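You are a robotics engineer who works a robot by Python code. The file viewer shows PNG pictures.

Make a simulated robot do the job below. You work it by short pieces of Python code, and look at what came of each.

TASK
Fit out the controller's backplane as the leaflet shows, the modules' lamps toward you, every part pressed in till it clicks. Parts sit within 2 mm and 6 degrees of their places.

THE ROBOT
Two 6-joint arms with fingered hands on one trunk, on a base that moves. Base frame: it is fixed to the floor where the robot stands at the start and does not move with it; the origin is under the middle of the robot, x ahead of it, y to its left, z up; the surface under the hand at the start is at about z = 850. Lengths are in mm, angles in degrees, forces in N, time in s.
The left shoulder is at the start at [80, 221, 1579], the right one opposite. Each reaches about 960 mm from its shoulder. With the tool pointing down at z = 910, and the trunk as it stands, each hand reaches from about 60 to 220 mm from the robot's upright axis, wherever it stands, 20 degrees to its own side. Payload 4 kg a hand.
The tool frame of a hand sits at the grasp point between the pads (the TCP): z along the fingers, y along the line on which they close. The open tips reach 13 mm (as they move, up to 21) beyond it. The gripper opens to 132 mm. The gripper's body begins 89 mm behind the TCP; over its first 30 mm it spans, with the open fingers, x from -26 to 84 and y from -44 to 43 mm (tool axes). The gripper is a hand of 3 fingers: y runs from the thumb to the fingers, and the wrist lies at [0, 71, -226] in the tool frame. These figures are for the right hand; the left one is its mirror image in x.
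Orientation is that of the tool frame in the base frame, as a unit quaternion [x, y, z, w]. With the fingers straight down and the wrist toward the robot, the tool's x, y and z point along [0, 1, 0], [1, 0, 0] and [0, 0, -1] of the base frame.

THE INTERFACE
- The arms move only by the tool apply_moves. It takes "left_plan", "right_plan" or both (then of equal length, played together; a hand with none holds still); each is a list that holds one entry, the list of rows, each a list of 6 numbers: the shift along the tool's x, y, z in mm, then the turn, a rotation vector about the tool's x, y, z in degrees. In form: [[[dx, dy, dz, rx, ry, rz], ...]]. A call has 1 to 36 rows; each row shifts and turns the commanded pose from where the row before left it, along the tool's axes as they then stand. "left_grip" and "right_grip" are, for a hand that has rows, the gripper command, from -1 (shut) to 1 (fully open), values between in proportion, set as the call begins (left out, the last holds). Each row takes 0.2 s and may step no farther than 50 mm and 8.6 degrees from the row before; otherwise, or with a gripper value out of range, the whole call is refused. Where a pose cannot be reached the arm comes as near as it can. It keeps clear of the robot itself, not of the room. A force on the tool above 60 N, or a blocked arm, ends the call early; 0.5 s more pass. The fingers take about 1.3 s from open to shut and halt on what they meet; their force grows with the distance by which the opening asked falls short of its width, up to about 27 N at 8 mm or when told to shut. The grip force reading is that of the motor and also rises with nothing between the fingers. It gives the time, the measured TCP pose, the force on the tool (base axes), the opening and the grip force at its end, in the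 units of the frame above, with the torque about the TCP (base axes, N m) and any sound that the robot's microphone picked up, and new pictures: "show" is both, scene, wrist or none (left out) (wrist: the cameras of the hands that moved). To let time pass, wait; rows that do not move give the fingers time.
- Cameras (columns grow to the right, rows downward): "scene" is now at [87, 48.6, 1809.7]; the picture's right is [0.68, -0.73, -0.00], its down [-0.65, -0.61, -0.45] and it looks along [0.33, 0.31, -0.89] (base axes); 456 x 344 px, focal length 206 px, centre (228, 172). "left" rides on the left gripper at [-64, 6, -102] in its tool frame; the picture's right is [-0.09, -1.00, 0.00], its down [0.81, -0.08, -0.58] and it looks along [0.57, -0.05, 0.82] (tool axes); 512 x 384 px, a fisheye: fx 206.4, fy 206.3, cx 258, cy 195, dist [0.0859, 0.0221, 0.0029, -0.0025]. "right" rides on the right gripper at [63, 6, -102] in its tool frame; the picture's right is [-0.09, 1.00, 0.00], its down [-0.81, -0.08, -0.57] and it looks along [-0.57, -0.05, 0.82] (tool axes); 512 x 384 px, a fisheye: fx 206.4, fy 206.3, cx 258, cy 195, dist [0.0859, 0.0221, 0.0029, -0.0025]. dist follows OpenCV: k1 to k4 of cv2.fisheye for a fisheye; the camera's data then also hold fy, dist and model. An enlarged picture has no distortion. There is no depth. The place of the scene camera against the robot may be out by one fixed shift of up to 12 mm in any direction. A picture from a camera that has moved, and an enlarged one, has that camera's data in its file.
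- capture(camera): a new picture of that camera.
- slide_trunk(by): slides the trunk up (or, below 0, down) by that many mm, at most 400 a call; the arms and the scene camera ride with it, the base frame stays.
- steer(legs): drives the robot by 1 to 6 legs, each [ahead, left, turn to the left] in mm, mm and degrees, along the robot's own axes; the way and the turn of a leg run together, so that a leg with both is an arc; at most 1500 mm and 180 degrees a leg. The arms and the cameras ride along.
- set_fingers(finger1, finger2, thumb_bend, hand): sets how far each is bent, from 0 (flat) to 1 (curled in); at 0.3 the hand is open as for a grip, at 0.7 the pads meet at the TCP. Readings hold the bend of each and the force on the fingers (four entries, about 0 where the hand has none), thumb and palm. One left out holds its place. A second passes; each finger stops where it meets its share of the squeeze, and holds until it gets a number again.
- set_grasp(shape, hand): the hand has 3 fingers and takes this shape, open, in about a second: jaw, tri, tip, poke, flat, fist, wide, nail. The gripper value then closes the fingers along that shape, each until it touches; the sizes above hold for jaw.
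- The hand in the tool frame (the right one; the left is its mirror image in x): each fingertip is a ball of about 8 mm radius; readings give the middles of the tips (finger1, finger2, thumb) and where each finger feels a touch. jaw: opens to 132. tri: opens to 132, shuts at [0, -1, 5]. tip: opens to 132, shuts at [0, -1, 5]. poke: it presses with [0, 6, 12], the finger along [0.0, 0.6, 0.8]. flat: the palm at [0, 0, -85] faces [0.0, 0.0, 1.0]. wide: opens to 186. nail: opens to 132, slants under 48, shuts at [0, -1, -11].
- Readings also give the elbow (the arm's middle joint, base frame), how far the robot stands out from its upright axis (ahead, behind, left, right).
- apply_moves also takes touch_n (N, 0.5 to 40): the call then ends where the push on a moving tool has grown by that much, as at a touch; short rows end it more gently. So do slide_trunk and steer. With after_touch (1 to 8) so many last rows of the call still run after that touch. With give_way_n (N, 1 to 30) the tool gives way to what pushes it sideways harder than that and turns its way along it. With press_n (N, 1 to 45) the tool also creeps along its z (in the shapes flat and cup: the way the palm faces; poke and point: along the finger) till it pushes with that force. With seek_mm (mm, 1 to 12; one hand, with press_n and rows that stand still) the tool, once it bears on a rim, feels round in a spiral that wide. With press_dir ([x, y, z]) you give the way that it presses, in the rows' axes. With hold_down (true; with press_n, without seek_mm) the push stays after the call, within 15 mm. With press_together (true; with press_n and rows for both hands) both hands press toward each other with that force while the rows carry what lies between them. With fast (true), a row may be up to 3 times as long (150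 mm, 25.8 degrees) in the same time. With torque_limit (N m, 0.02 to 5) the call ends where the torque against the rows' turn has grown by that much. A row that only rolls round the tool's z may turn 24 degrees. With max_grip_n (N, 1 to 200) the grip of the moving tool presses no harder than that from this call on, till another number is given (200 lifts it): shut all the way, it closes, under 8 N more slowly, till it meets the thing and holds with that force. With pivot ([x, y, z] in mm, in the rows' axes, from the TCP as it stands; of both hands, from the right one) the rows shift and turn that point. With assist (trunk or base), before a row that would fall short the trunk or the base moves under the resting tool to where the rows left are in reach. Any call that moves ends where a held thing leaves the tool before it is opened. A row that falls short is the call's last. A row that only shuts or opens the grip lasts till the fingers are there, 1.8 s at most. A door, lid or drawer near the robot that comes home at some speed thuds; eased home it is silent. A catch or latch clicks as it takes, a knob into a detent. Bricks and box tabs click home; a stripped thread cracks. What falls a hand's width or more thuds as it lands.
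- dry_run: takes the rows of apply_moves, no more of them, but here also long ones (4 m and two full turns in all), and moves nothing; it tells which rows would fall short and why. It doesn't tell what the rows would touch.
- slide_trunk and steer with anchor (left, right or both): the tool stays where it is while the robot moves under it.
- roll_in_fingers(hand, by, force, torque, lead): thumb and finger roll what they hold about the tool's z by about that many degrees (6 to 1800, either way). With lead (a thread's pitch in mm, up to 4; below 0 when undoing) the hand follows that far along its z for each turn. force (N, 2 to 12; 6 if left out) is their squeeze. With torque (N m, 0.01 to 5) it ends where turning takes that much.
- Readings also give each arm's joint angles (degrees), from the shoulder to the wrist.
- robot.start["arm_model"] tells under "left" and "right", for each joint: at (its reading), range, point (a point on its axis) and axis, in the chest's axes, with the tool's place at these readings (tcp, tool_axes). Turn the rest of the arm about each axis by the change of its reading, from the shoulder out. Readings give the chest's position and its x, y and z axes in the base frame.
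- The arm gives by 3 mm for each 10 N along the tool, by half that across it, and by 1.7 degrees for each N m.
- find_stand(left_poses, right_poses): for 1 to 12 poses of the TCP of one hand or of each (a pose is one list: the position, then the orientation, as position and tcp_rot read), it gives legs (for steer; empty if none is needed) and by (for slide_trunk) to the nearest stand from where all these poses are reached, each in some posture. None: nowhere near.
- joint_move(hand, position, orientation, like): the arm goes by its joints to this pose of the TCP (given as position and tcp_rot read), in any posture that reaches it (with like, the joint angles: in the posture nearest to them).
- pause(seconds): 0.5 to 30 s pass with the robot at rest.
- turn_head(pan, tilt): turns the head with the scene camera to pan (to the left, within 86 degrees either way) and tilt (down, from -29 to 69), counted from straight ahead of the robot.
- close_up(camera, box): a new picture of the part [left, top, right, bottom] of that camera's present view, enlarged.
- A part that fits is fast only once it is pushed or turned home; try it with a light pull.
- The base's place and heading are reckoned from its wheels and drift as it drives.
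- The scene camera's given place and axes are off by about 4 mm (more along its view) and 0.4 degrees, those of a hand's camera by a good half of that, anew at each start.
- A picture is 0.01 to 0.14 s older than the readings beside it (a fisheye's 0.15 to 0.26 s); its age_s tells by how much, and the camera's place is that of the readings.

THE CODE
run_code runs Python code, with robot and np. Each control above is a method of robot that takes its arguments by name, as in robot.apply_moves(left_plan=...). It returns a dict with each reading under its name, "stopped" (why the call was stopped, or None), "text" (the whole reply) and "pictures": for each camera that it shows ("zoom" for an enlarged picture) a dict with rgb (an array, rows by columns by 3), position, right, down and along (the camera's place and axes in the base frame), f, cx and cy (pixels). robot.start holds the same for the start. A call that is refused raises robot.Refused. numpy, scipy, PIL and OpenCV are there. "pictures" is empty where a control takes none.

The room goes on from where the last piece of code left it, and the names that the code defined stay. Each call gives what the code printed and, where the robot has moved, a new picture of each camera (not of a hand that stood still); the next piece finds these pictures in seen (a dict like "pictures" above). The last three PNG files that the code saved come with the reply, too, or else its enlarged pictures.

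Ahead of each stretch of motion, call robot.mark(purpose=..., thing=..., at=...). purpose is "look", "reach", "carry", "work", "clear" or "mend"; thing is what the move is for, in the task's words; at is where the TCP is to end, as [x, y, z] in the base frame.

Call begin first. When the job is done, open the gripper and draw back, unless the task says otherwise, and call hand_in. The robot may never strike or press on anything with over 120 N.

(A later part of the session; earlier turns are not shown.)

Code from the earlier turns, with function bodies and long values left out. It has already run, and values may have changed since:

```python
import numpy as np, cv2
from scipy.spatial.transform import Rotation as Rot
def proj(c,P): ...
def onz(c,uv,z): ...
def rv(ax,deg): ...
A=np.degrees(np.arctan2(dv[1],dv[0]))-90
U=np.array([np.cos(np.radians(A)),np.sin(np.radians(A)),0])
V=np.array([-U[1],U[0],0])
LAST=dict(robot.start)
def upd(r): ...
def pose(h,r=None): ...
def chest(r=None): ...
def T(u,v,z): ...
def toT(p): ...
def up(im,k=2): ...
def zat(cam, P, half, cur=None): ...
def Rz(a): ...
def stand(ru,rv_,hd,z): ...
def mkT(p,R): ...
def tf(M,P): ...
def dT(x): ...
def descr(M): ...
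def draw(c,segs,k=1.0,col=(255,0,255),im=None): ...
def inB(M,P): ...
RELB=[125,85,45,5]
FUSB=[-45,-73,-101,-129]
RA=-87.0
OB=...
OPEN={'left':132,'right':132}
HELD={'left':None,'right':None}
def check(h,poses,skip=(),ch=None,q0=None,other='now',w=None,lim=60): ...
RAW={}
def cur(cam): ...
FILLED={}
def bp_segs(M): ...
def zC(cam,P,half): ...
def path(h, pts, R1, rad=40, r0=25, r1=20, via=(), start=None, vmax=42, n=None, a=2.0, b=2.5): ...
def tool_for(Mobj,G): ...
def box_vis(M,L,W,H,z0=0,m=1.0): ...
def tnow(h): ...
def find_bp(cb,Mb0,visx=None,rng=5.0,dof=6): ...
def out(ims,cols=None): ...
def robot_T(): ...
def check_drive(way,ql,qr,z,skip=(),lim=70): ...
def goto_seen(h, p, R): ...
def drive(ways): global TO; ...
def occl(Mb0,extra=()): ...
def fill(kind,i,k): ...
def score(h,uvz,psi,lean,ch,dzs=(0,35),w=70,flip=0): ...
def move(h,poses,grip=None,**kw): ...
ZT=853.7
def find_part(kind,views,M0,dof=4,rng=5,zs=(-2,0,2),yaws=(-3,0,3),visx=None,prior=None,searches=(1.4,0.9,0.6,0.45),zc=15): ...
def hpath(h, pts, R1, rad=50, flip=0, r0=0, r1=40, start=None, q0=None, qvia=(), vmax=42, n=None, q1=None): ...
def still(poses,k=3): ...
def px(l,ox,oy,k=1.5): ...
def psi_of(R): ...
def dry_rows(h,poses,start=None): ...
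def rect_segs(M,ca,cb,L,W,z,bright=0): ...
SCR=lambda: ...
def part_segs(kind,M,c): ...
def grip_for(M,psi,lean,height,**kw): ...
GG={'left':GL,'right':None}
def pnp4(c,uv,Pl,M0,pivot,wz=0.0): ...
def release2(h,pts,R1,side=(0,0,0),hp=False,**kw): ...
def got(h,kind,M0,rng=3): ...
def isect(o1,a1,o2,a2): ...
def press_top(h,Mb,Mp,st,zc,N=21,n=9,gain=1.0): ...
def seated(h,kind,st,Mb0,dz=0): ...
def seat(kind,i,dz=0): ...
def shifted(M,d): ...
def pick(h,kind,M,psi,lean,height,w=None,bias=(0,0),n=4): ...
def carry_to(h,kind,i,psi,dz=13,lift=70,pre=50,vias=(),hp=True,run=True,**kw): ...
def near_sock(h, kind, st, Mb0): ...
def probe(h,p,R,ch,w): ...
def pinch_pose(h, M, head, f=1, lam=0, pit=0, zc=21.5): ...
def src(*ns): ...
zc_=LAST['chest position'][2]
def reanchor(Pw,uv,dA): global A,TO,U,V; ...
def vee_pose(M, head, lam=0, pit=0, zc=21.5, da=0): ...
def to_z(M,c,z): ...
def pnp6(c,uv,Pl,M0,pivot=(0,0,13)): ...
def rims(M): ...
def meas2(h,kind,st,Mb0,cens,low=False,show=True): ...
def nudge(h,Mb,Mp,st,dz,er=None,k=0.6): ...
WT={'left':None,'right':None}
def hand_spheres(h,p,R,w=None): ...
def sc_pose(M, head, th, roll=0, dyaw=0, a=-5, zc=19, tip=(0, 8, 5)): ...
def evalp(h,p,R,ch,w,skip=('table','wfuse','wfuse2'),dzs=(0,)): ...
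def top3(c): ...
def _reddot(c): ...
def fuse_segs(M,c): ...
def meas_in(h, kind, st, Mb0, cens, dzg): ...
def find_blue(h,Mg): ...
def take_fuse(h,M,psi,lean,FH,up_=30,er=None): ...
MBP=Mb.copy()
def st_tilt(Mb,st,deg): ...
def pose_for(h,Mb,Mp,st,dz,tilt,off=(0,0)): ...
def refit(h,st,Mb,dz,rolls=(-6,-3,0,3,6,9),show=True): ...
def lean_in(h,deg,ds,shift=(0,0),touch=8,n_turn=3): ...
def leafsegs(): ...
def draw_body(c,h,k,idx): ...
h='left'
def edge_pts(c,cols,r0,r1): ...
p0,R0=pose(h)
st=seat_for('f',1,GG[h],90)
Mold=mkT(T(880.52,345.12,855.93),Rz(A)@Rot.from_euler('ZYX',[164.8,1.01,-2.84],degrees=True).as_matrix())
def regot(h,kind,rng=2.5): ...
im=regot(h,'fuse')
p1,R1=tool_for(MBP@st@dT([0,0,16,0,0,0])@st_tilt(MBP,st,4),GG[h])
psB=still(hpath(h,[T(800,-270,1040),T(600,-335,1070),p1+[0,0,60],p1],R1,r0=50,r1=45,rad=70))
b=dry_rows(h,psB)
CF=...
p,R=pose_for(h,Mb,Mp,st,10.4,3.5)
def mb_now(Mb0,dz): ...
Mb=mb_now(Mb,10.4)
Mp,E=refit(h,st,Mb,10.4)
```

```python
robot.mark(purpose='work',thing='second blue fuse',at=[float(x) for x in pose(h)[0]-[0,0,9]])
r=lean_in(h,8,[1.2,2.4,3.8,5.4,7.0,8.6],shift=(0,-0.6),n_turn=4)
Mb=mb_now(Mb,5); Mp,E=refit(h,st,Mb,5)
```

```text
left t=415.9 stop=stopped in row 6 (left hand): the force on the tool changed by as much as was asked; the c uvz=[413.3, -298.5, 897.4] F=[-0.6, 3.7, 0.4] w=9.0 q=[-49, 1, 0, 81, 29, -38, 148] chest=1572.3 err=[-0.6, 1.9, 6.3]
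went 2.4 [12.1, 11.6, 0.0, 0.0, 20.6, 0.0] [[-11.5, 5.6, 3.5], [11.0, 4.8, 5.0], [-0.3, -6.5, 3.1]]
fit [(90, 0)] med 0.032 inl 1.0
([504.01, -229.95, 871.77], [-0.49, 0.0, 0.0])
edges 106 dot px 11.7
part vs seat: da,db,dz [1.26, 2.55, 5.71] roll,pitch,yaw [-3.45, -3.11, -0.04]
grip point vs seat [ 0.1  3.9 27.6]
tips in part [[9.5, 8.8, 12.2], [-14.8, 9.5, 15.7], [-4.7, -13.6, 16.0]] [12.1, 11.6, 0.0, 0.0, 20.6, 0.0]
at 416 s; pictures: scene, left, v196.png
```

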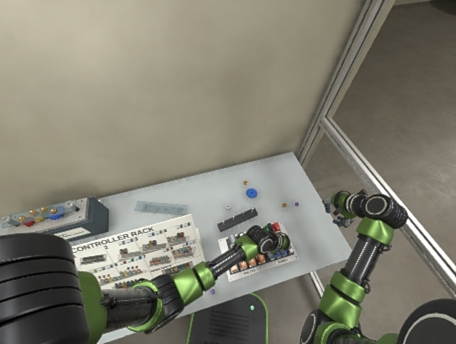

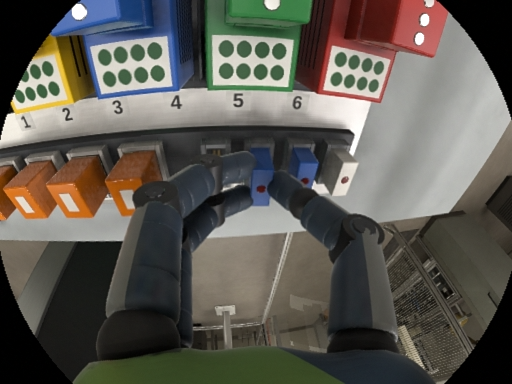

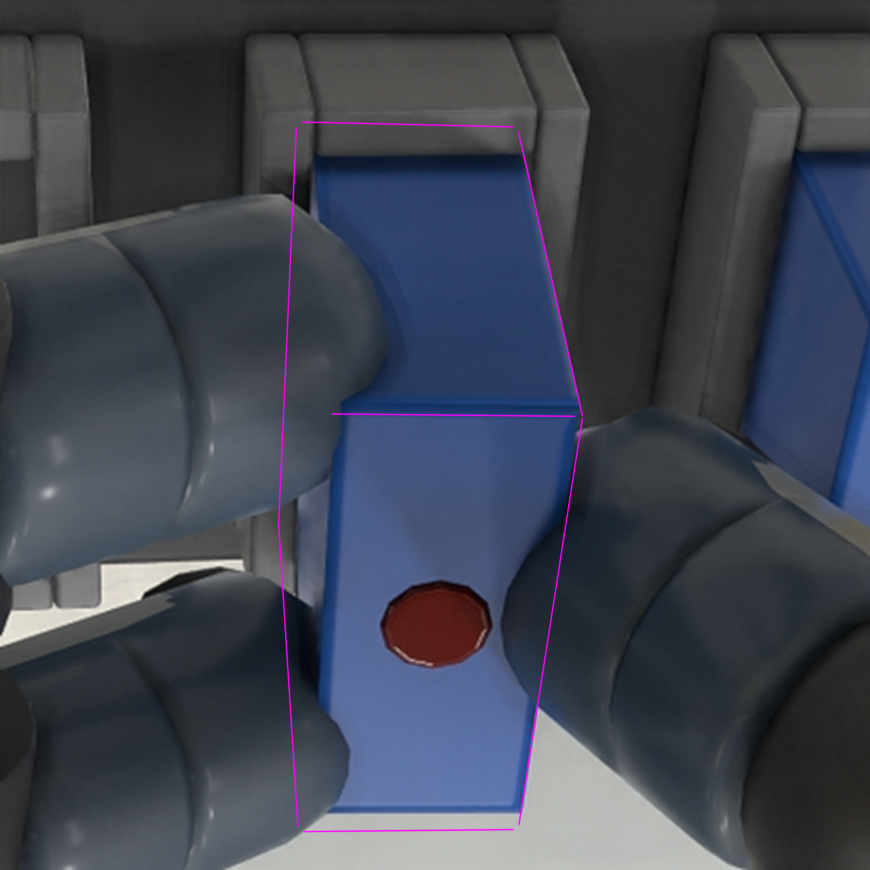

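```python
_bp_old=bp_segs
def bp_segs(M):
    s=_bp_old(M)
    for i,b in enumerate(RELB):
        if ('r',i) in FILLED: s+=rect_segs(M,RA,b,34.44,28.48,7.6,1)
    for i,b in enumerate(FUSB):
        if ('f',i) in FILLED: s+=rect_segs(M,RA,b,34.16,18.3,9.5,1)
    return s
rims=bp_segs
CF=[([RA+6,-85,9],52),([RA+6,-15,9],50)]
Mb0=mkT(T(501.5,-229.4,866.2),Rz(A-0.4)); Mb=mb_now(Mb0,6.5); Mp,E=refit(h,st,Mb,6.5,show=False)
cb=zC(h,tf(Mb,CF[0][0]),52); cp=zC(h,tf(Mp,[0,0,13]),23); out([draw(cb,bp_segs(Mb),1.7),draw(cp,part_segs('fuse',Mp,cp),1.7)]); F=np.array(LAST['left_force']); print(F@U,F@V)
```

```text
fit [(88, 0), (122, 0)] med 0.062 inl 1.0
([500.89, -229.29, 865.39], [-0.61, 0.0, 0.0])
edges 133 dot px 1.1
part vs seat: da,db,dz [0.26, 0.07, 6.67] roll,pitch,yaw [-4.08, -0.95, -0.13]
grip point vs seat [-0.1  1.6 28.6]
tips in part [[13.4, 10.0, 18.1], [-11.1, 10.6, 20.7], [-0.9, -12.4, 21.1]] [12.1, 11.6, 0.0, 0.0, 20.6, 0.0]
1.7060978212856435 3.3375485351084233
at 416 s; pictures: v197.png
```

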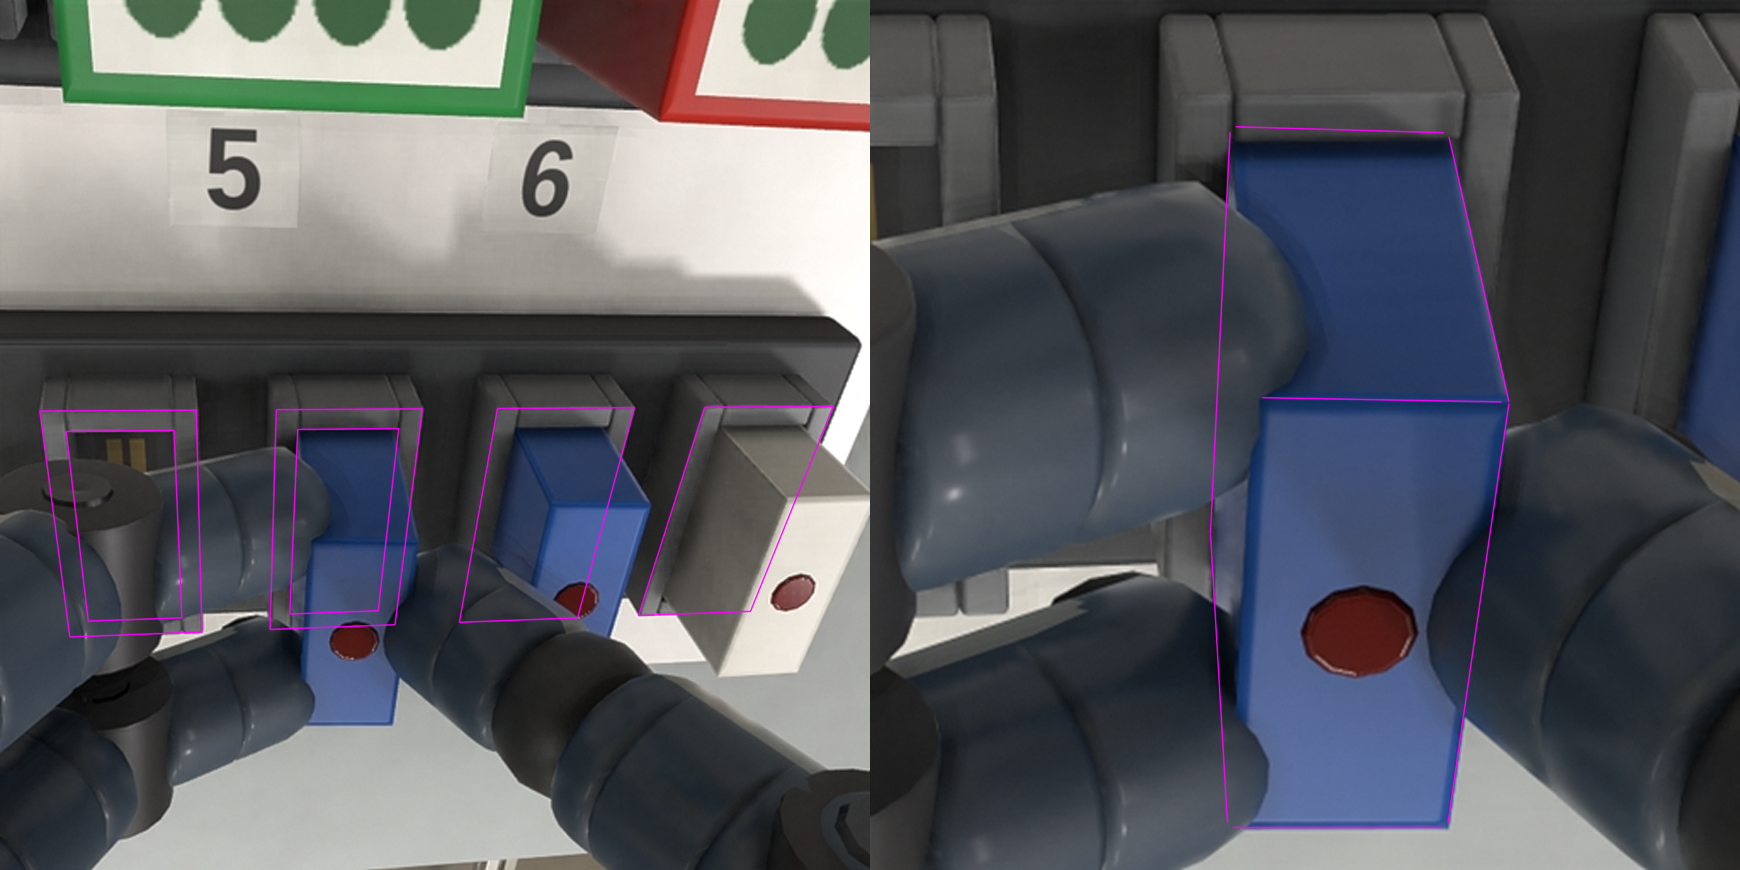

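```python
r=press_top(h,Mb,Mp,st,21,N=22,n=10,gain=0.8); print(LAST['left_finger forces'],LAST['left_touch'])
cur(h); cp=zC(h,tf(Mb@st,[3,-8,14]),32); out([up(cp['rgb'],1.7)])
```

```text
shift 0.06 -1.25
left t=418.1 stop=None uvz=[413.0, -300.3, 890.0] F=[-3.7, 7.5, 21.0] w=10.8 q=[-49, 1, 0, 78, 31, -37, 145] chest=1572.1
  >> left_mean force: [-4.08, 7.87, 17.57]
  >> heard: snap
[14.9, 17.1, 0.0, 0.0, 27.9, 0.0] [[-11.9, 6.3, 4.0], [10.7, 5.8, 4.4], [0.2, -8.1, 1.6]]
at 418 s; pictures: scene, left, v198.png
```

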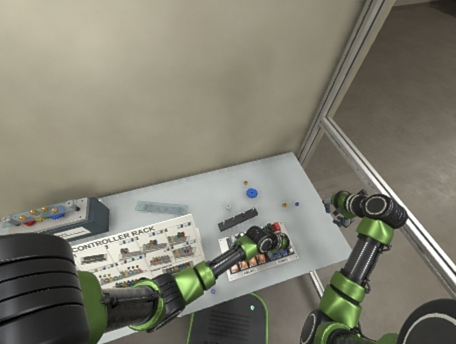

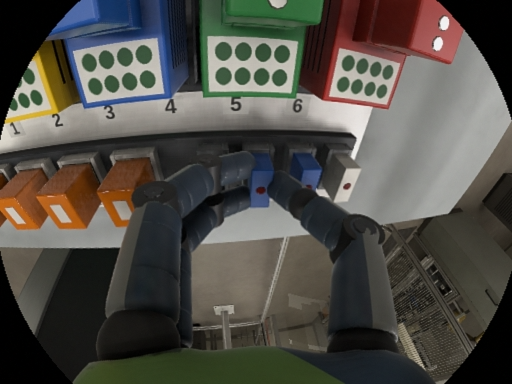

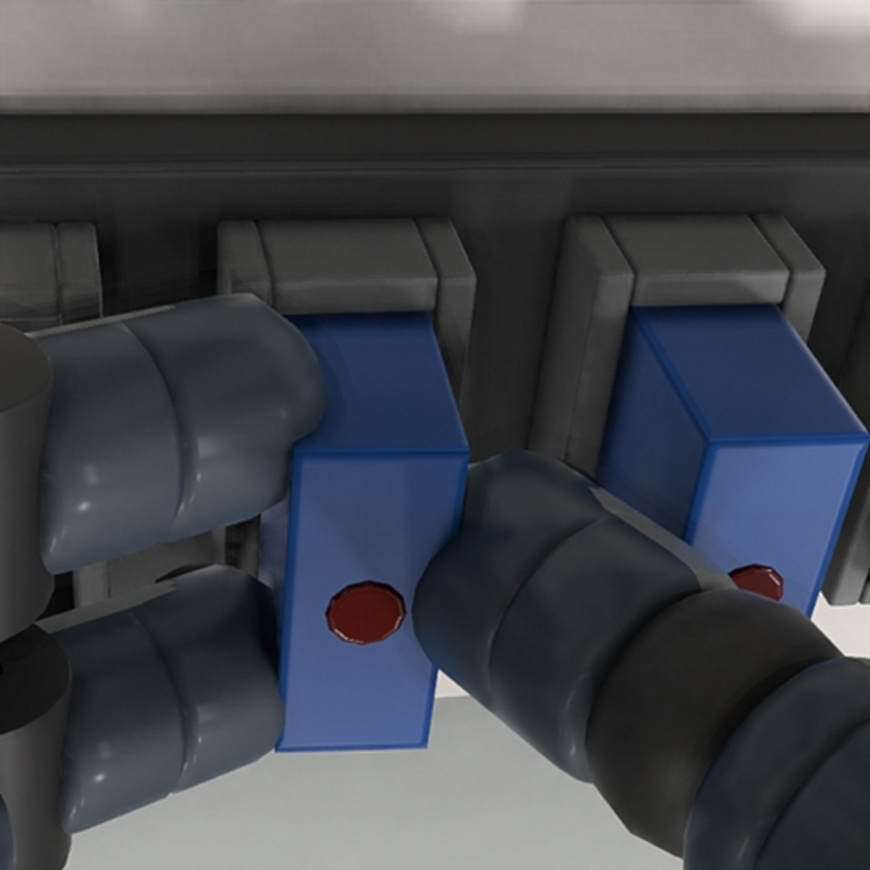

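```python
fill('f',1,'fuse'); HELD['left']=None
pl_,Rl_=pose('left'); cur('right'); ctr=pl_+Rl_@np.array([0,20,-130.])
print(proj(RAW['right'],np.array([ctr,pl_])))
try:
    czr=zC('right',pl_+Rl_@np.array([0,0,-100.]),110); im1=draw_body(czr,'left',1.8,[19,20,21,22,23,24])
except Exception as e: print(e); im1=None
c=cur('scene'); czs=zat('scene',ctr,130,c); im2=draw_body(czs,'left',2,[18,19,20,21,22,23,24])
out([x for x in (im1,im2) if x is not None])
```

```text
[[233.1 303.7]
 [252.1 236.2]]
at 418 s; pictures: v199.png
```

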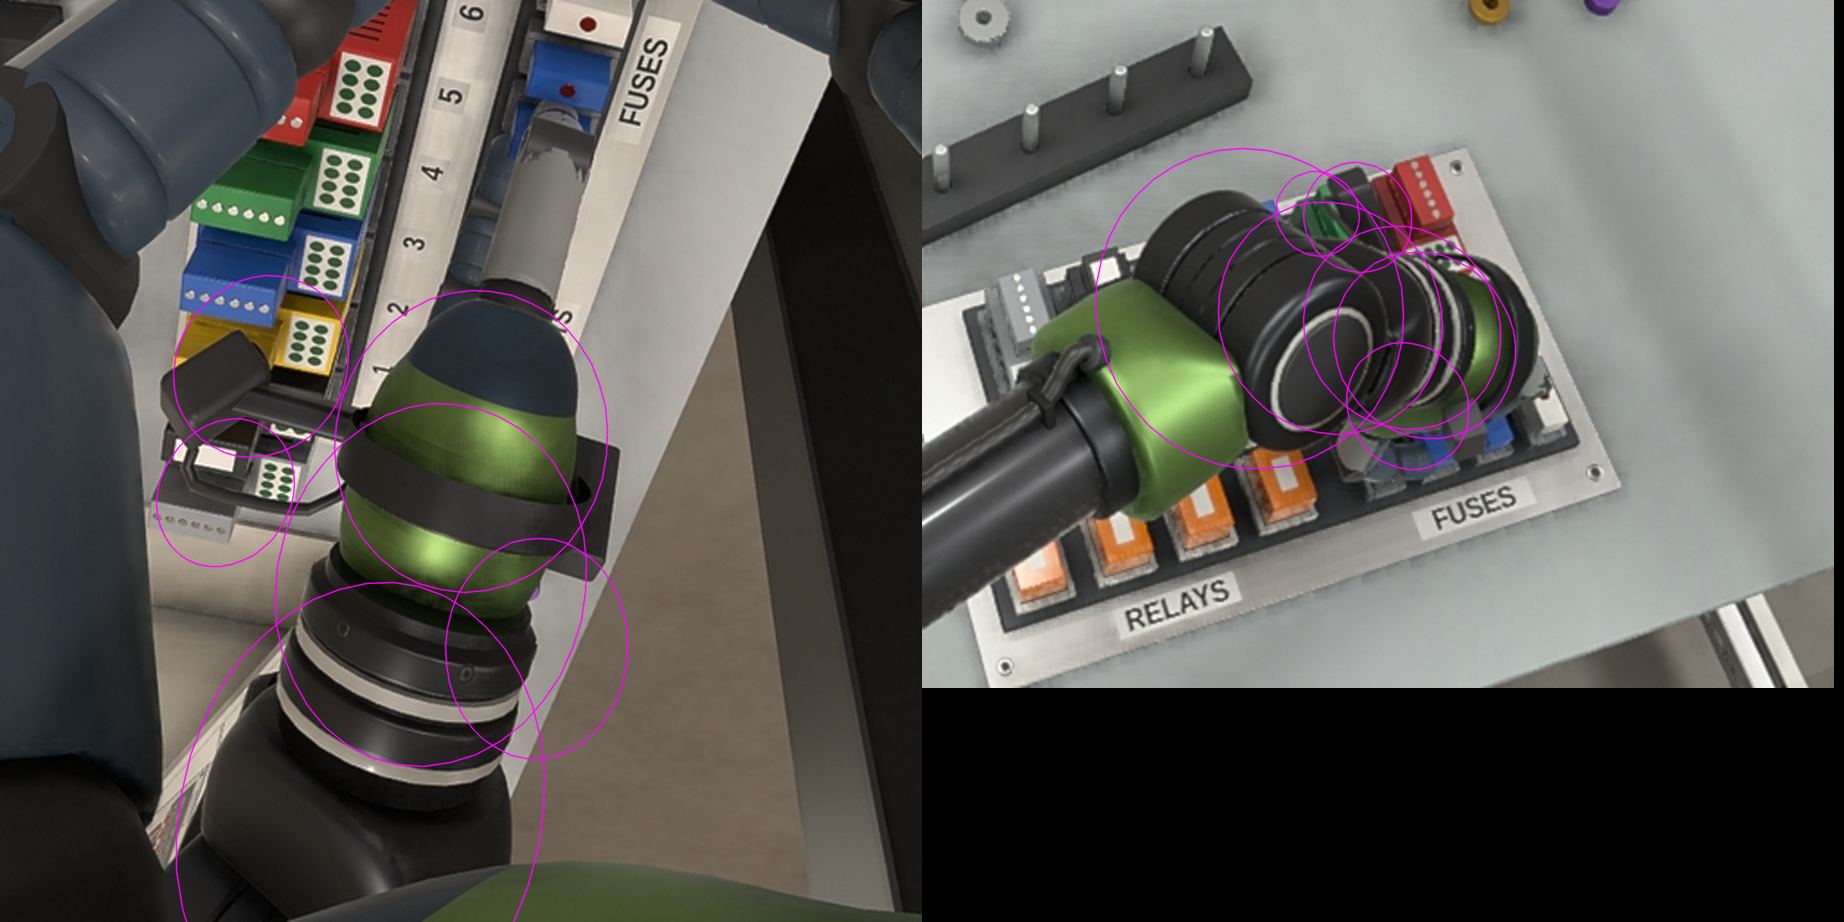

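```python
def Rth(psi,th,roll):
    ax=Rz(A+psi)@np.array([1.,0,0]); dn=np.array([0,0,-1.]); return rv(ax,roll)@rv(np.cross([0,0,1],ax),th)@np.c_[np.cross(ax,dn),ax,dn]
_hs=hand_spheres
def hand_spheres(h,p,R,w=None):
    S=_hs(h,p,R,w); sx=1 if h=='right' else -1
    S[6]=np.r_[p+R@np.array([-26*sx,8,-130.]),18]; S[4,3]=20; S[3,3]=32; S[2,3]=34
    return np.vstack([S,[np.r_[p+R@np.array([0,yy,-112.]),27] for yy in (-18,18)]])
OB['sample']=(789.3,570.5,0,122,324,993); OB['sample1']=(789.3,570.5,0,106,292,1018); OB['sample2']=(787.3,570.5,0,56,262,1082); OB['wfuse2']=(898.4,455,79.6,28,12,880); OB['glass']=(769,156,68,260,50,870)
W2=mkT(T(898.4,455,ZT),Rz(A+79.6)); TH=np.array([0,-75,4.])
for psi,th,ro in [(265,4,8),(268,4,7),(268,4,5),(270,3,8),(266,6,6)]:
    R=Rth(psi,th,ro); row=[]
    for d,z in ((0,32),(-45,44),(-105,32)):
        p=tf(W2,[17+d,0,z])-R@TH; m,c,q,D=evalp('left',p,R,chest(),132,skip=('wfuse2',)); row.append((toT(p).round().tolist(),round(D),top3(c)))
    print(psi,th,ro); [print('   ',x) for x in row]
```

```text
265 4 8
    ([895.0, 397.0, 884.0], 725, {})
    ([887.0, 353.0, 896.0], 704, {'sample': 19, 'table': 23, 'glass': 27, 'wall': 29})
    ([876.0, 294.0, 884.0], 698, {'table': 11, 'leaf': 20, 'glass': 26, 'sample': 38})
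268 4 7
    ([899.0, 397.0, 884.0], 733, {})
    ([891.0, 352.0, 896.0], 712, {'wall': 21, 'sample': 22, 'table': 23, 'sample1': 32})
    ([880.0, 293.0, 884.0], 706, {'table': 11, 'wall': 32, 'glass': 33, 'leaf': 36})
268 4 5
    ([899.0, 397.0, 884.0], 739, {})
    ([891.0, 352.0, 896.0], 717, {'wall': 13, 'table': 23, 'sample': 24, 'glass': 33})
    ([880.0, 293.0, 884.0], 711, {'table': 11, 'wall': 24, 'glass': 32, 'sample': 39})
270 3 8
    ([901.0, 397.0, 886.0], 734, {})
    ([893.0, 352.0, 898.0], 712, {'wall': 20, 'sample': 21, 'table': 25, 'sample1': 32})
    ([883.0, 293.0, 886.0], 706, {'table': 13, 'wall': 30, 'leaf': 37, 'glass': 38})
266 6 6
    ([897.0, 397.0, 882.0], 734, {})
    ([889.0, 353.0, 894.0], 713, {'table': 18, 'wall': 23, 'sample': 23, 'glass': 28})
    ([878.0, 294.0, 882.0], 708, {'table': 6, 'glass': 28, 'wall': 33, 'leaf': 37})
at 418 s; pictures: none, as the robot has not moved
```

```python
for S in [(168,62,-25),(172,50,-25),(165,80,-25)]:
    ch=stand(*S,1572.3); print(S)
    def ev(nm,p,R,w,skip=('wfuse2',)):
        m,c,q,D=evalp('left',p,R,ch,w,skip=skip); print('  ',nm,toT(p).round().tolist(),round(D),'m',round(m),top3(c))
    R=Rth(265,4,8)
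    ev('hook',tf(W2,[17,0,32])-R@TH,R,132); ev('prehook',tf(W2,[17,0,42])-R@TH,R,132)
    R5=Rth(267,4,5); ev('look',tf(W2,[-28,0,44])-R5@TH,R5,132); ev('swing',T(880,240,900),R5,132); ev('swing',T(880,140,905),R5,132)
    ev('dragend',tf(W2,[17-105,0,32])-R5@TH,R5,132)
    Rn=Rth(265,-3,5); ev('nudge0',T(899,360,ZT+12)-Rn@TH,Rn,132); Rn=Rth(268,-3,0); ev('nudge1',T(858,358,ZT+12)-Rn@TH,Rn,132)
    p,R=grip_for(mkT(T(864,343,ZT),Rz(A+160)),250,0,23); ev('grip',p,R,24); ev('hover',p+[0,0,22],R,24)
    print('   place',score('left',(414,-275.5,891),90,0,ch,dzs=(0,60)))
```

```text
(168, 62, -25)
   hook [895.0, 397.0, 884.0] 711 m 6 {'sample': -2, 'table': 11, 'sample1': 14, 'wall': 21}
   prehook [895.0, 397.0, 894.0] 704 m 10 {'sample': -2, 'sample1': 14, 'table': 21, 'wall': 21}
   look [890.0, 352.0, 896.0] 704 m 10 {'wall': 16, 'table': 23, 'sample': 24, 'glass': 31}
   swing [880.0, 240.0, 900.0] 697 m 14 {'wall': 26, 'table': 27, 'leaf': 32, 'glass': 54}
   swing [880.0, 140.0, 905.0] 712 m 5 {'wall': 26, 'table': 32, 'glass': 61, 'leaf': 61}
   dragend [879.0, 293.0, 884.0] 703 m 11 {'table': 11, 'wall': 27, 'glass': 30, 'leaf': 33}
   nudge0 [892.0, 286.0, 874.0] 713 m 4 {'table': 3, 'wall': 15, 'glass': 42, 'sample': 54}
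   nudge1 [855.0, 283.0, 874.0] 702 m 11 {'table': 3, 'glass': 13, 'wall': 29, 'leaf': 31}
   grip [864.0, 343.0, 881.0] 691 m 19 {'table': 13, 'leaf': 14, 'sample': 24, 'wall': 36}
   hover [864.0, 343.0, 903.0] 677 m 28 {'leaf': 10, 'sample': 24, 'table': 35, 'wall': 36}
   place (np.float64(5.603559076926558), array([-54.2,  10.7,   0. ,  70.1,  10.4, -42. , 164. ]))
(172, 50, -25)
   hook [895.0, 397.0, 884.0] 709 m 7 {'sample': -2, 'table': 11, 'sample1': 14, 'wall': 21}
   prehook [895.0, 397.0, 894.0] 703 m 11 {'sample': -2, 'sample1': 14, 'table': 21, 'wall': 21}
   look [890.0, 352.0, 896.0] 702 m 11 {'wall': 16, 'table': 23, 'sample': 24, 'glass': 31}
   swing [880.0, 240.0, 900.0] 693 m 17 {'wall': 26, 'leaf': 26, 'table': 27, 'glass': 54}
   swing [880.0, 140.0, 905.0] 706 m 9 {'wall': 26, 'table': 32, 'leaf': 49, 'glass': 61}
   dragend [879.0, 293.0, 884.0] 700 m 13 {'table': 11, 'wall': 27, 'leaf': 28, 'glass': 30}
   nudge0 [892.0, 286.0, 874.0] 710 m 6 {'table': 3, 'wall': 15, 'glass': 42, 'leaf': 48}
   nudge1 [855.0, 283.0, 874.0] 700 m 13 {'table': 3, 'glass': 13, 'leaf': 27, 'wall': 29}
   grip [864.0, 343.0, 881.0] 689 m 20 {'leaf': 12, 'table': 13, 'sample': 24, 'wall': 36}
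   hover [864.0, 343.0, 903.0] 675 m 30 {'leaf': 8, 'sample': 24, 'table': 35, 'wall': 36}
   place (np.float64(5.224870791724811), array([-54.4,   8.6,   0. ,  72.9,  10. , -42.6, 164.5]))
(165, 80, -25)
   hook [895.0, 397.0, 884.0] 711 m 5 {'sample': -2, 'table': 11, 'sample1': 14, 'wall': 21}
   prehook [895.0, 397.0, 894.0] 704 m 10 {'sample': -2, 'sample1': 14, 'table': 21, 'wall': 21}
   look [890.0, 352.0, 896.0] 706 m 9 {'wall': 16, 'table': 23, 'sample': 24, 'glass': 31}
   swing [880.0, 240.0, 900.0] 702 m 11 {'wall': 26, 'table': 27, 'leaf': 39, 'glass': 54}
   swing [880.0, 140.0, 905.0] 719 m 0 {'wall': 26, 'table': 32, 'glass': 61, 'leaf': 85}
   dragend [879.0, 293.0, 884.0] 706 m 9 {'table': 11, 'wall': 27, 'glass': 30, 'leaf': 38}
   nudge0 [892.0, 286.0, 874.0] 716 m 2 {'table': 3, 'wall': 15, 'glass': 42, 'sample': 54}
   nudge1 [855.0, 283.0, 874.0] 705 m 9 {'table': 3, 'glass': 13, 'wall': 29, 'leaf': 35}
   grip [864.0, 343.0, 881.0] 692 m 18 {'table': 13, 'leaf': 16, 'sample': 24, 'wall': 36}
   hover [864.0, 343.0, 903.0] 678 m 27 {'leaf': 11, 'sample': 24, 'table': 35, 'wall': 36}
   place (np.float64(5.715143057959864), array([-54.2,  13.9,   0. ,  65.7,  10.6, -40.9, 163.7]))
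at 418 s; pictures: none, as the robot has not moved
```

```python
h='left'; p0,R0=pose(h); OPEN[h]=17; SW2=(172,58,-25)
Rs=Rth(266,0,6); pe=T(822,-120,965)
ps_=release2(h,[p0+[0,0,70],T(600,-330,1070),T(790,-270,1040),pe],Rs,side=(0,2.2),hp=True,r0=55,r1=45,rad=70)
Q=check(h,ps_,lim=55,skip=('f1','f2','f3','plate','table')); b=dry_rows(h,ps_) if len(ps_)<=36 else ([0],'long'); print(b)
check_drive([robot_T(),SW2],Q[-1],np.array(LAST['right_joint angles']),zc_,lim=60)
```

```text
left rows 32 bad [] end q [-12.0, 38.0, 0.0, 38.0, -36.0, -96.0, -52.0] minmargin 12.9 {'m3': (30, 0), 'mf3': (44, 0), 'm2': (35, 0), 'm4': (32, 3), 'mf4': (42, 0), 'm5': (41, 4), 'mf5': (50, 5), 'p4': (27, 0), 'p3': (31, 0), 'p5': (41, 5), 'r3': (13, 0), 'r2': (43, 0)}
([], '')
{}
at 418 s; pictures: scene
```

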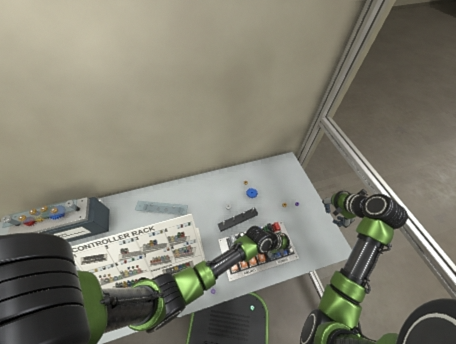

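```python
robot.mark(purpose='reach',thing='second white fuse',at=[float(x) for x in T(895,375,878)])
r=move(h,ps_,grip=17)
c=cur('scene'); cchk=zat('scene',tf(MBP,[-70,-60,20]),90,c)
if not r['stopped']:
    r=upd(robot.set_fingers(thumb_bend=0.15,hand='left')); print(r['left_fingertips'],r['left_bend'])
    r=drive([SW2]); print(toT(pose(h)[0]))
    out([up(cchk['rgb'],2)])
```

```text
left t=425.1 stop=None uvz=[821.9, -120.8, 966.8] F=[0.0, 0.4, -0.3] w=15.9 q=[-13, 36, 0, 43, -36, -98, -53] chest=1572.6 err=[-0.1, -0.8, 1.8]
[[-12.0, 15.9, 4.5], [11.3, 15.5, 5.3], [0.4, -82.4, 0.7]] [0.65, 0.65, 0.31]
legs [[-20.0, 55.0, -0.0]] stop None t 428.4 at [171.7  53.6 -25.2]
now [171.7  55.1 -25.2]
[828.2 -65.5 966.3]
at 428 s; pictures: scene, right, left, v200.png
```

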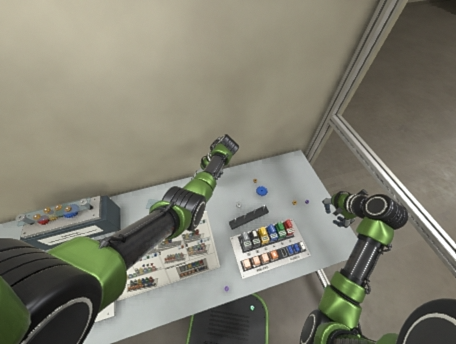

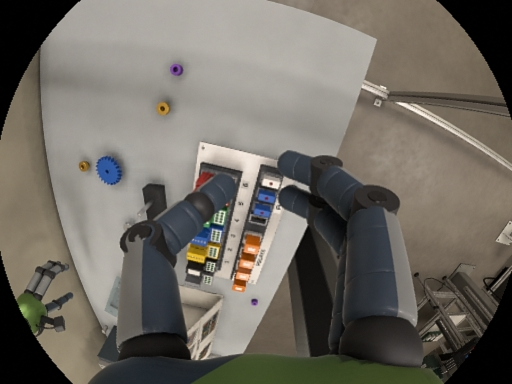

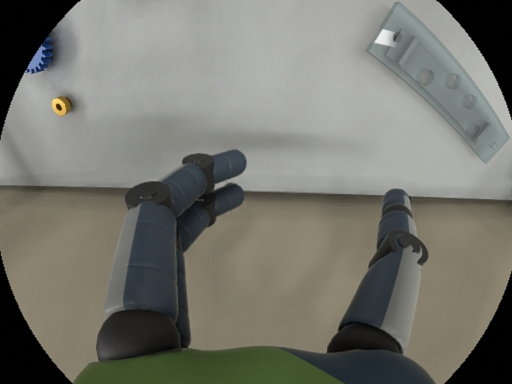

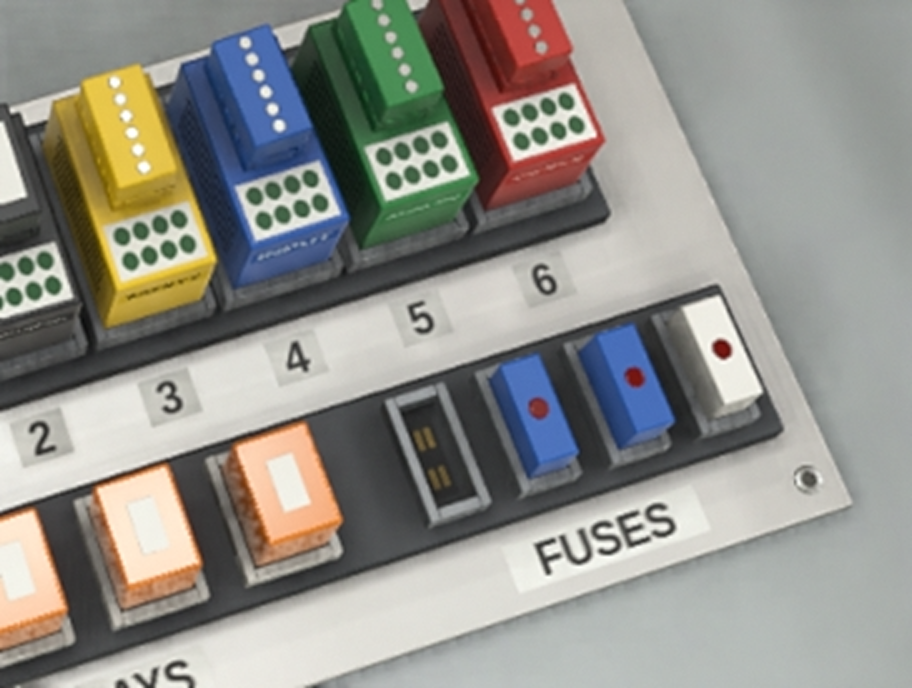

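```python
print(LAST['left_fingertips'],LAST['left_bend'],LAST['left_grip_width'])
TH=np.array(LAST['left_fingertips'][2],float)
cur(h); cl=RAW[h]; uv=edge_pts(cl,[30,90,270,330,450,490],170,215); print(toT(onz(cl,uv,ZT-0.5)).round(1).tolist())
cz=zC(h,tnow(h)[:3,3]+tnow(h)[:3,:3]@TH,40); im=up(cz['rgb'],1.5); uvt=(proj(cz,np.array([tf(tnow(h),TH)]))[0]+0.5)*1.5-0.5; cv2.circle(im,tuple(np.round(uvt).astype(int)),4,(255,0,255),1); out([im])
```

```text
[[-12.0, 15.9, 4.5], [11.3, 15.5, 5.3], [0.6, -91.6, -3.4]] [0.65, 0.65, 0.17] 93.1
[[922.3, -473.6, 853.2], [923.9, -322.4, 853.2], [928.2, -48.3, 853.2], [929.5, 34.5, 853.2], [932.2, 261.7, 853.2], [932.4, 382.7, 853.2]]
at 428 s; pictures: v201.png
```

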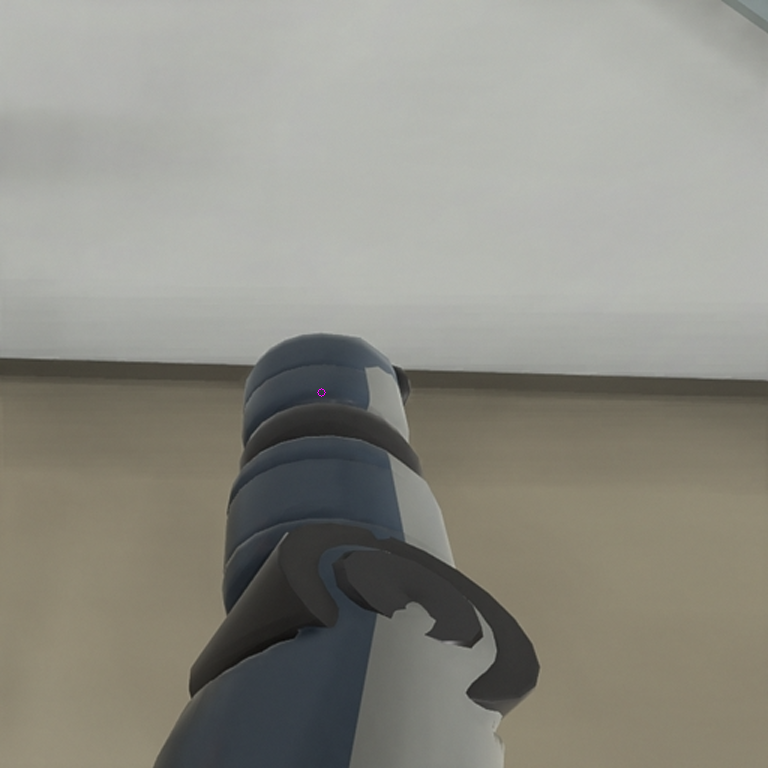

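```python
WT['left']=170; OPEN[h]=16
Rk=Rth(266,1,6); pk=tf(W2,[-32,0,44])-Rk@TH; print(toT(pk).round())
ps_=still(path(h,[T(868,60,925),T(882,220,900),pk],Rk,rad=80,vmax=38),2); Q=check(h,ps_,lim=40); b=dry_rows(h,ps_); print(b)
m,c,q,D=evalp(h,tf(W2,[17,0,32])-Rk@TH,Rk,chest(),16,skip=('wfuse2',)); print('hook',D,top3(c))
if not b[0]:
    r=move(h,ps_); cur(h); cz2=zC(h,tf(W2,[0,0,13]),32); cw=zC(h,T(880,420,865),75); out([draw(cz2,part_segs('fuse',W2,cz2),1.7),up(cw['rgb'],1.7)])
```

```text
[886. 334. 893.]
left rows 15 bad [] end q [29.0, 29.0, 0.0, 42.0, -44.0, -66.0, -79.0] minmargin 19.0 {'leaf': (23, 8), 'wall': (24, 12), 'sample': (24, 12), 'table': (24, 12), 'sample1': (36, 12), 'wfuse2': (10, 12), 'glass': (32, 9)}
([], '')
hook 716.0973941486918 {'sample': 8, 'table': 12, 'wall': 15, 'sample1': 22}
left t=432.2 stop=None uvz=[884.5, 335.0, 894.9] F=[0.1, 0.5, -0.1] w=93.1 q=[29, 27, 0, 46, -44, -67, -81] chest=1571.2 err=[-1.6, 1.3, 2.2]
  >> left_mean force: [-0.22, 0.18, -0.15]
at 432 s; pictures: scene, left, v202.png
```

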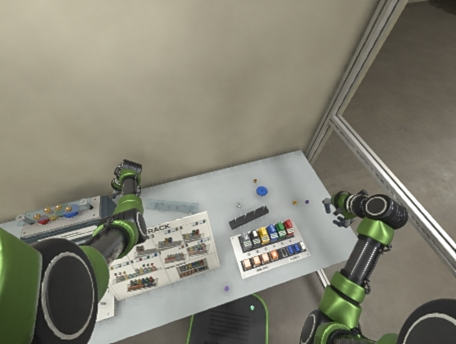

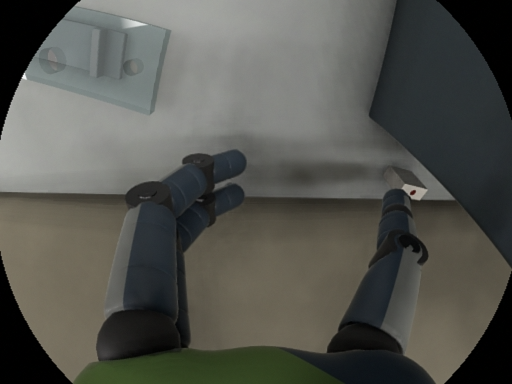

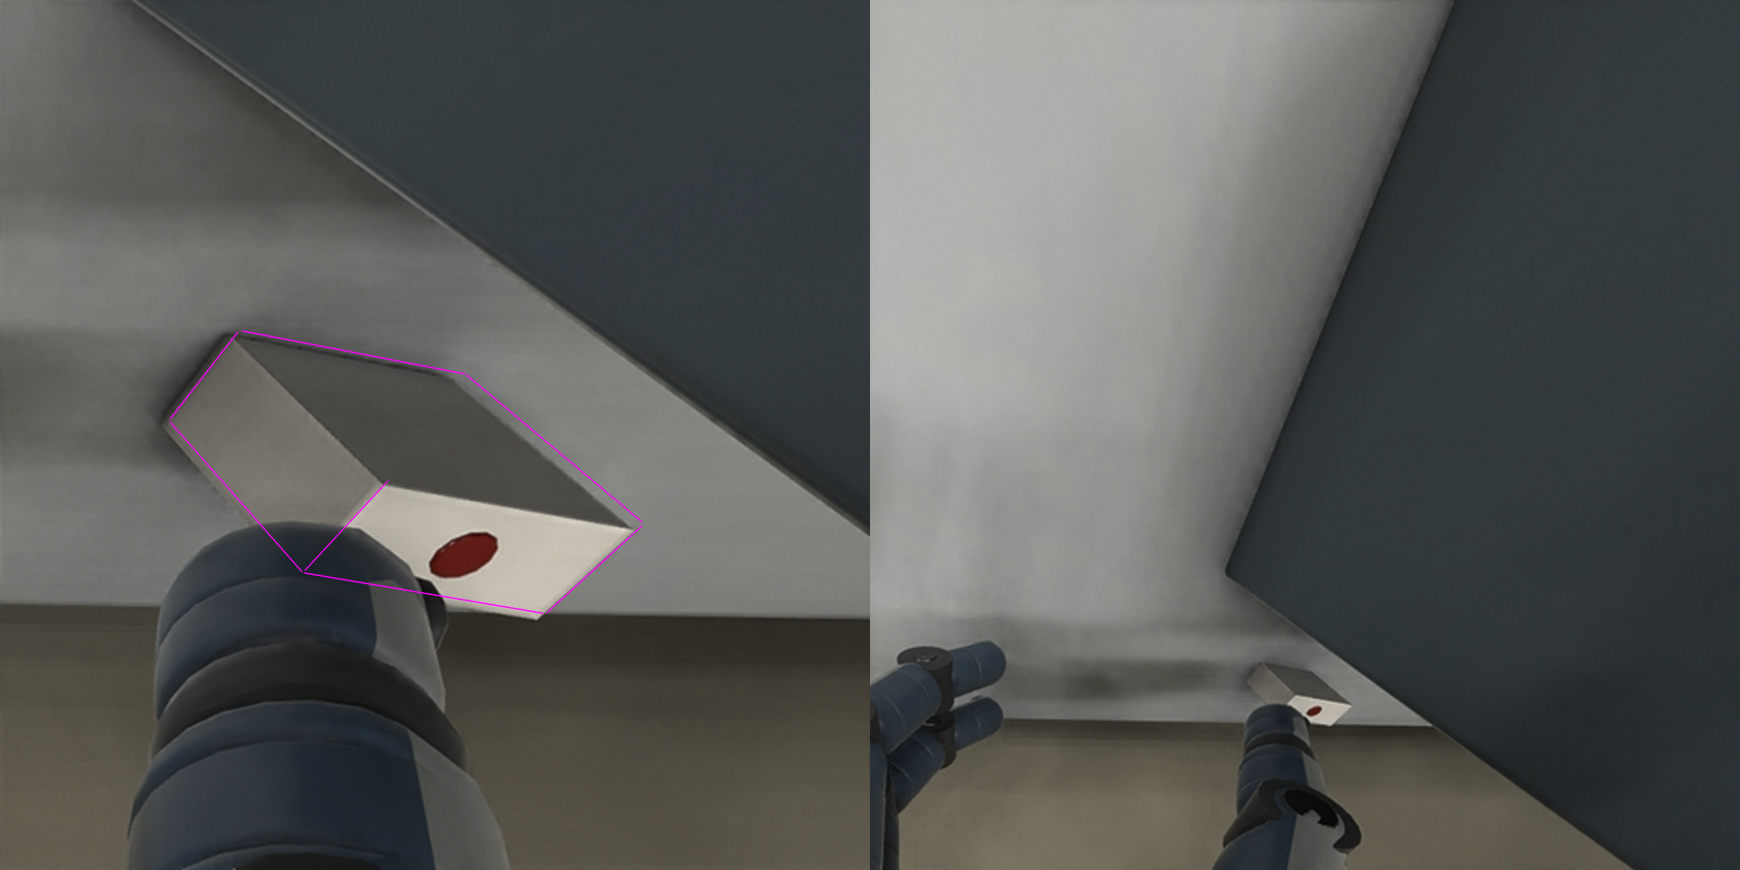

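```python
Wf=find_part('fuse',cz2,W2,dof=4,rng=2.1,zc=13,zs=(-1.5,0,1.5)); print(descr(Wf)); W2=to_z(Wf,cz2,(Wf[2,3]+853.7)/2); print(descr(W2))
print('box corner',toT(onz(cw,px([[1226,573],[1452,0]],870,0,1.7),853.7)).round(1).tolist())
TH=np.array(LAST['left_fingertips'][2],float); print('thumb in fuse',inB(W2,tf(tnow(h),TH)).round(1))
Rk=Rth(266,1,6.5)
def thumb_at(M,abz,R): return goto_seen(h,tf(M,abz)-R@TH,R)
ps_=[thumb_at(W2,[a,0,z],Rk) for a,z in ((-20,44),(-3,43),(11,42),(16.5,40),(16.5,40),(16.5,40))]
ps_d=[thumb_at(W2,[16.5,0,z],Rk) for z in (37,35,33.5,32,30.5,29)]
check(h,ps_+ps_d,lim=25,skip=('wfuse2',)); b=dry_rows(h,ps_+ps_d); print(b)
```

```text
fit [(123, 1)] med 0.096 inl 0.86
([899.06, 456.36, 853.53], [77.54, 0.0, 0.0])
([899.0, 456.27, 853.62], [77.54, 0.0, 0.0])
box corner [[851.4, 410.2, 853.7], [748.1, 409.4, 853.7]]
thumb in fuse [-31.8   0.1  44. ]
left rows 12 bad [] end q [34.0, 35.0, 0.0, 29.0, -47.0, -58.0, -76.0] minmargin 27.2 {'wall': (16, 11), 'sample': (8, 11), 'table': (11, 11), 'sample1': (22, 11)}
([], '')
at 432 s; pictures: scene
```

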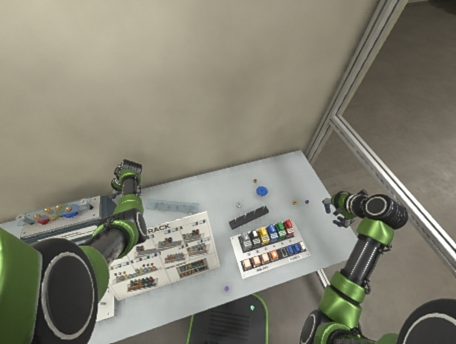

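```python
W2=mkT(W2[:3,3],Rz(A+79))
ps_=[thumb_at(W2,[a,0,z],Rk) for a,z in ((-22,44),(-8,43),(6,42),(14,40.5),(16.5,39.5),(16.5,39.5),(16.5,39.5))]
r=move(h,ps_,touch_n=5); cur(h); TH=np.array(LAST['left_fingertips'][2],float)
cz3=zC(h,tf(W2,[0,0,18]),30); print('thumb in fuse (map)',inB(W2,tf(tnow(h),TH)).round(1),TH)
out([draw(cz3,part_segs('fuse',W2,cz3),1.8)])
```

```text
left t=434.9 stop=None uvz=[894.8, 380.9, 887.9] F=[-0.1, -0.8, 0.0] w=93.1 q=[34, 31, 0, 38, -45, -61, -80] chest=1571.2 err=[-0.3, -1.4, -2.4]
  >> left_mean force: [-0.05, 0.34, 0.29]
thumb in fuse (map) [17.9  1.1 39.2] [  0.6 -91.6  -3.4]
at 435 s; pictures: scene, left, v203.png
```

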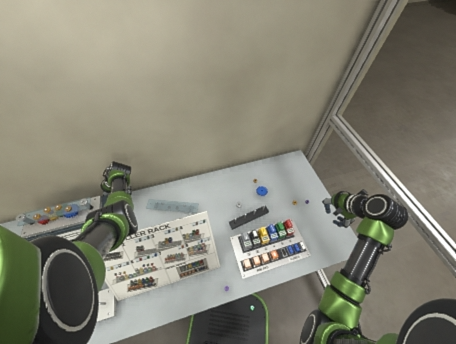

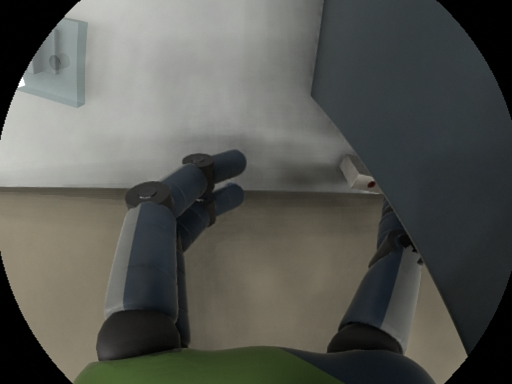

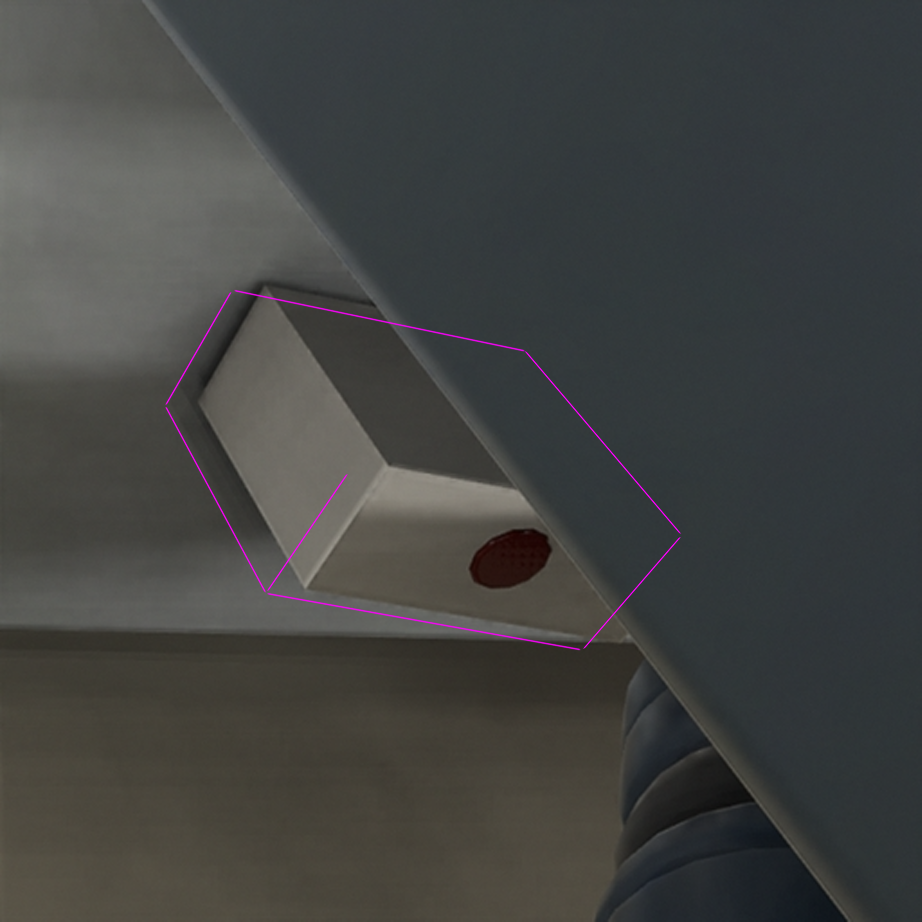

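```python
uv=px([[265,286],[199,402],[388,466],[306,586],[510,558],[626,640]],0,0,1.8)
Pl=[[-13.9,5.9,0.1],[-13.9,-5.9,0.1],[-13.9,5.9,25.9],[-13.9,-5.9,25.9],[0,0,26.2],[13.9,-5.9,25.9]]
for wz in (0,2):
    Mq=pnp4(cz3,uv,Pl,W2,(0,0,13),wz); print(descr(Mq),'thumb in fuse',inB(Mq,tf(tnow(h),TH)).round(1))
print(toT(tnow(h)[:3,3]).round(1),toT(pose(h)[0]).round(1),np.degrees(Rot.from_matrix(tnow(h)[:3,:3]@pose(h)[1].T).as_rotvec()).round(2))
```

```text
res px [0.2, -0.2, 0.4, -0.3, -0.5, -0.2, -0.5, 1.0, 1.4, 0.3, -1.0, -0.6, -0.0]
([898.51, 459.4, 853.15], [80.21, 0.0, 0.0]) thumb in fuse [14.9 -0.3 39.6]
res px [0.1, -0.4, 0.3, -0.4, -0.5, -0.3, -0.6, 1.1, 1.6, 0.4, -0.8, -0.4, -0.5]
([898.37, 459.26, 853.36], [80.2, 0.0, 0.0]) thumb in fuse [15.1 -0.4 39.4]
[895.1 382.7 887.5] [894.8 380.9 887.9] [-0.1  0.  -0. ]
at 435 s; pictures: none, as the robot has not moved
```

```python
W2=Mq.copy(); Rk=tnow(h)[:3,:3]
ps_d=[thumb_at(W2,[16.3,0,z],Rk) for z in (37,35,33.5,32.2,31,29.8,28.6)]; print(dry_rows(h,ps_d))
robot.mark(purpose='work',thing='second white fuse (slide it out from behind the box)',at=[float(x) for x in ps_d[-1][0]-W2[:3,0]*105])
r=move(h,ps_d,touch_n=1.5); print(r['left_fingertips'],r['left_finger forces'],r.get('left_touch'))
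cur(h); TH=np.array(LAST['left_fingertips'][2],float); cz3=zC(h,tf(W2,[0,0,18]),30); print('thumb in fuse (map)',inB(W2,tf(tnow(h),TH)).round(1))
out([draw(cz3,part_segs('fuse',W2,cz3),1.8)])
```

```text
([], '')
left t=436.9 stop=stopped in row 7 (left hand): the force on the tool changed by as much as was asked; the c uvz=[895.4, 383.8, 879.1] F=[-0.1, 0.6, 2.7] w=91.7 q=[34, 33, 0, 33, -47, -58, -78] chest=1571.2 err=[0.9, 1.7, 2.0]
[[-12.0, 15.9, 4.5], [11.3, 15.5, 5.3], [-0.3, -89.0, -4.0]] [0.1, 0.0, 0.0, 0.1, 2.3, 0.0] [None, None, [-0.9, -88.6, 3.6]]
thumb in fuse (map) [12.   0.9 32.9]
at 437 s; pictures: scene, left, v204.png
```

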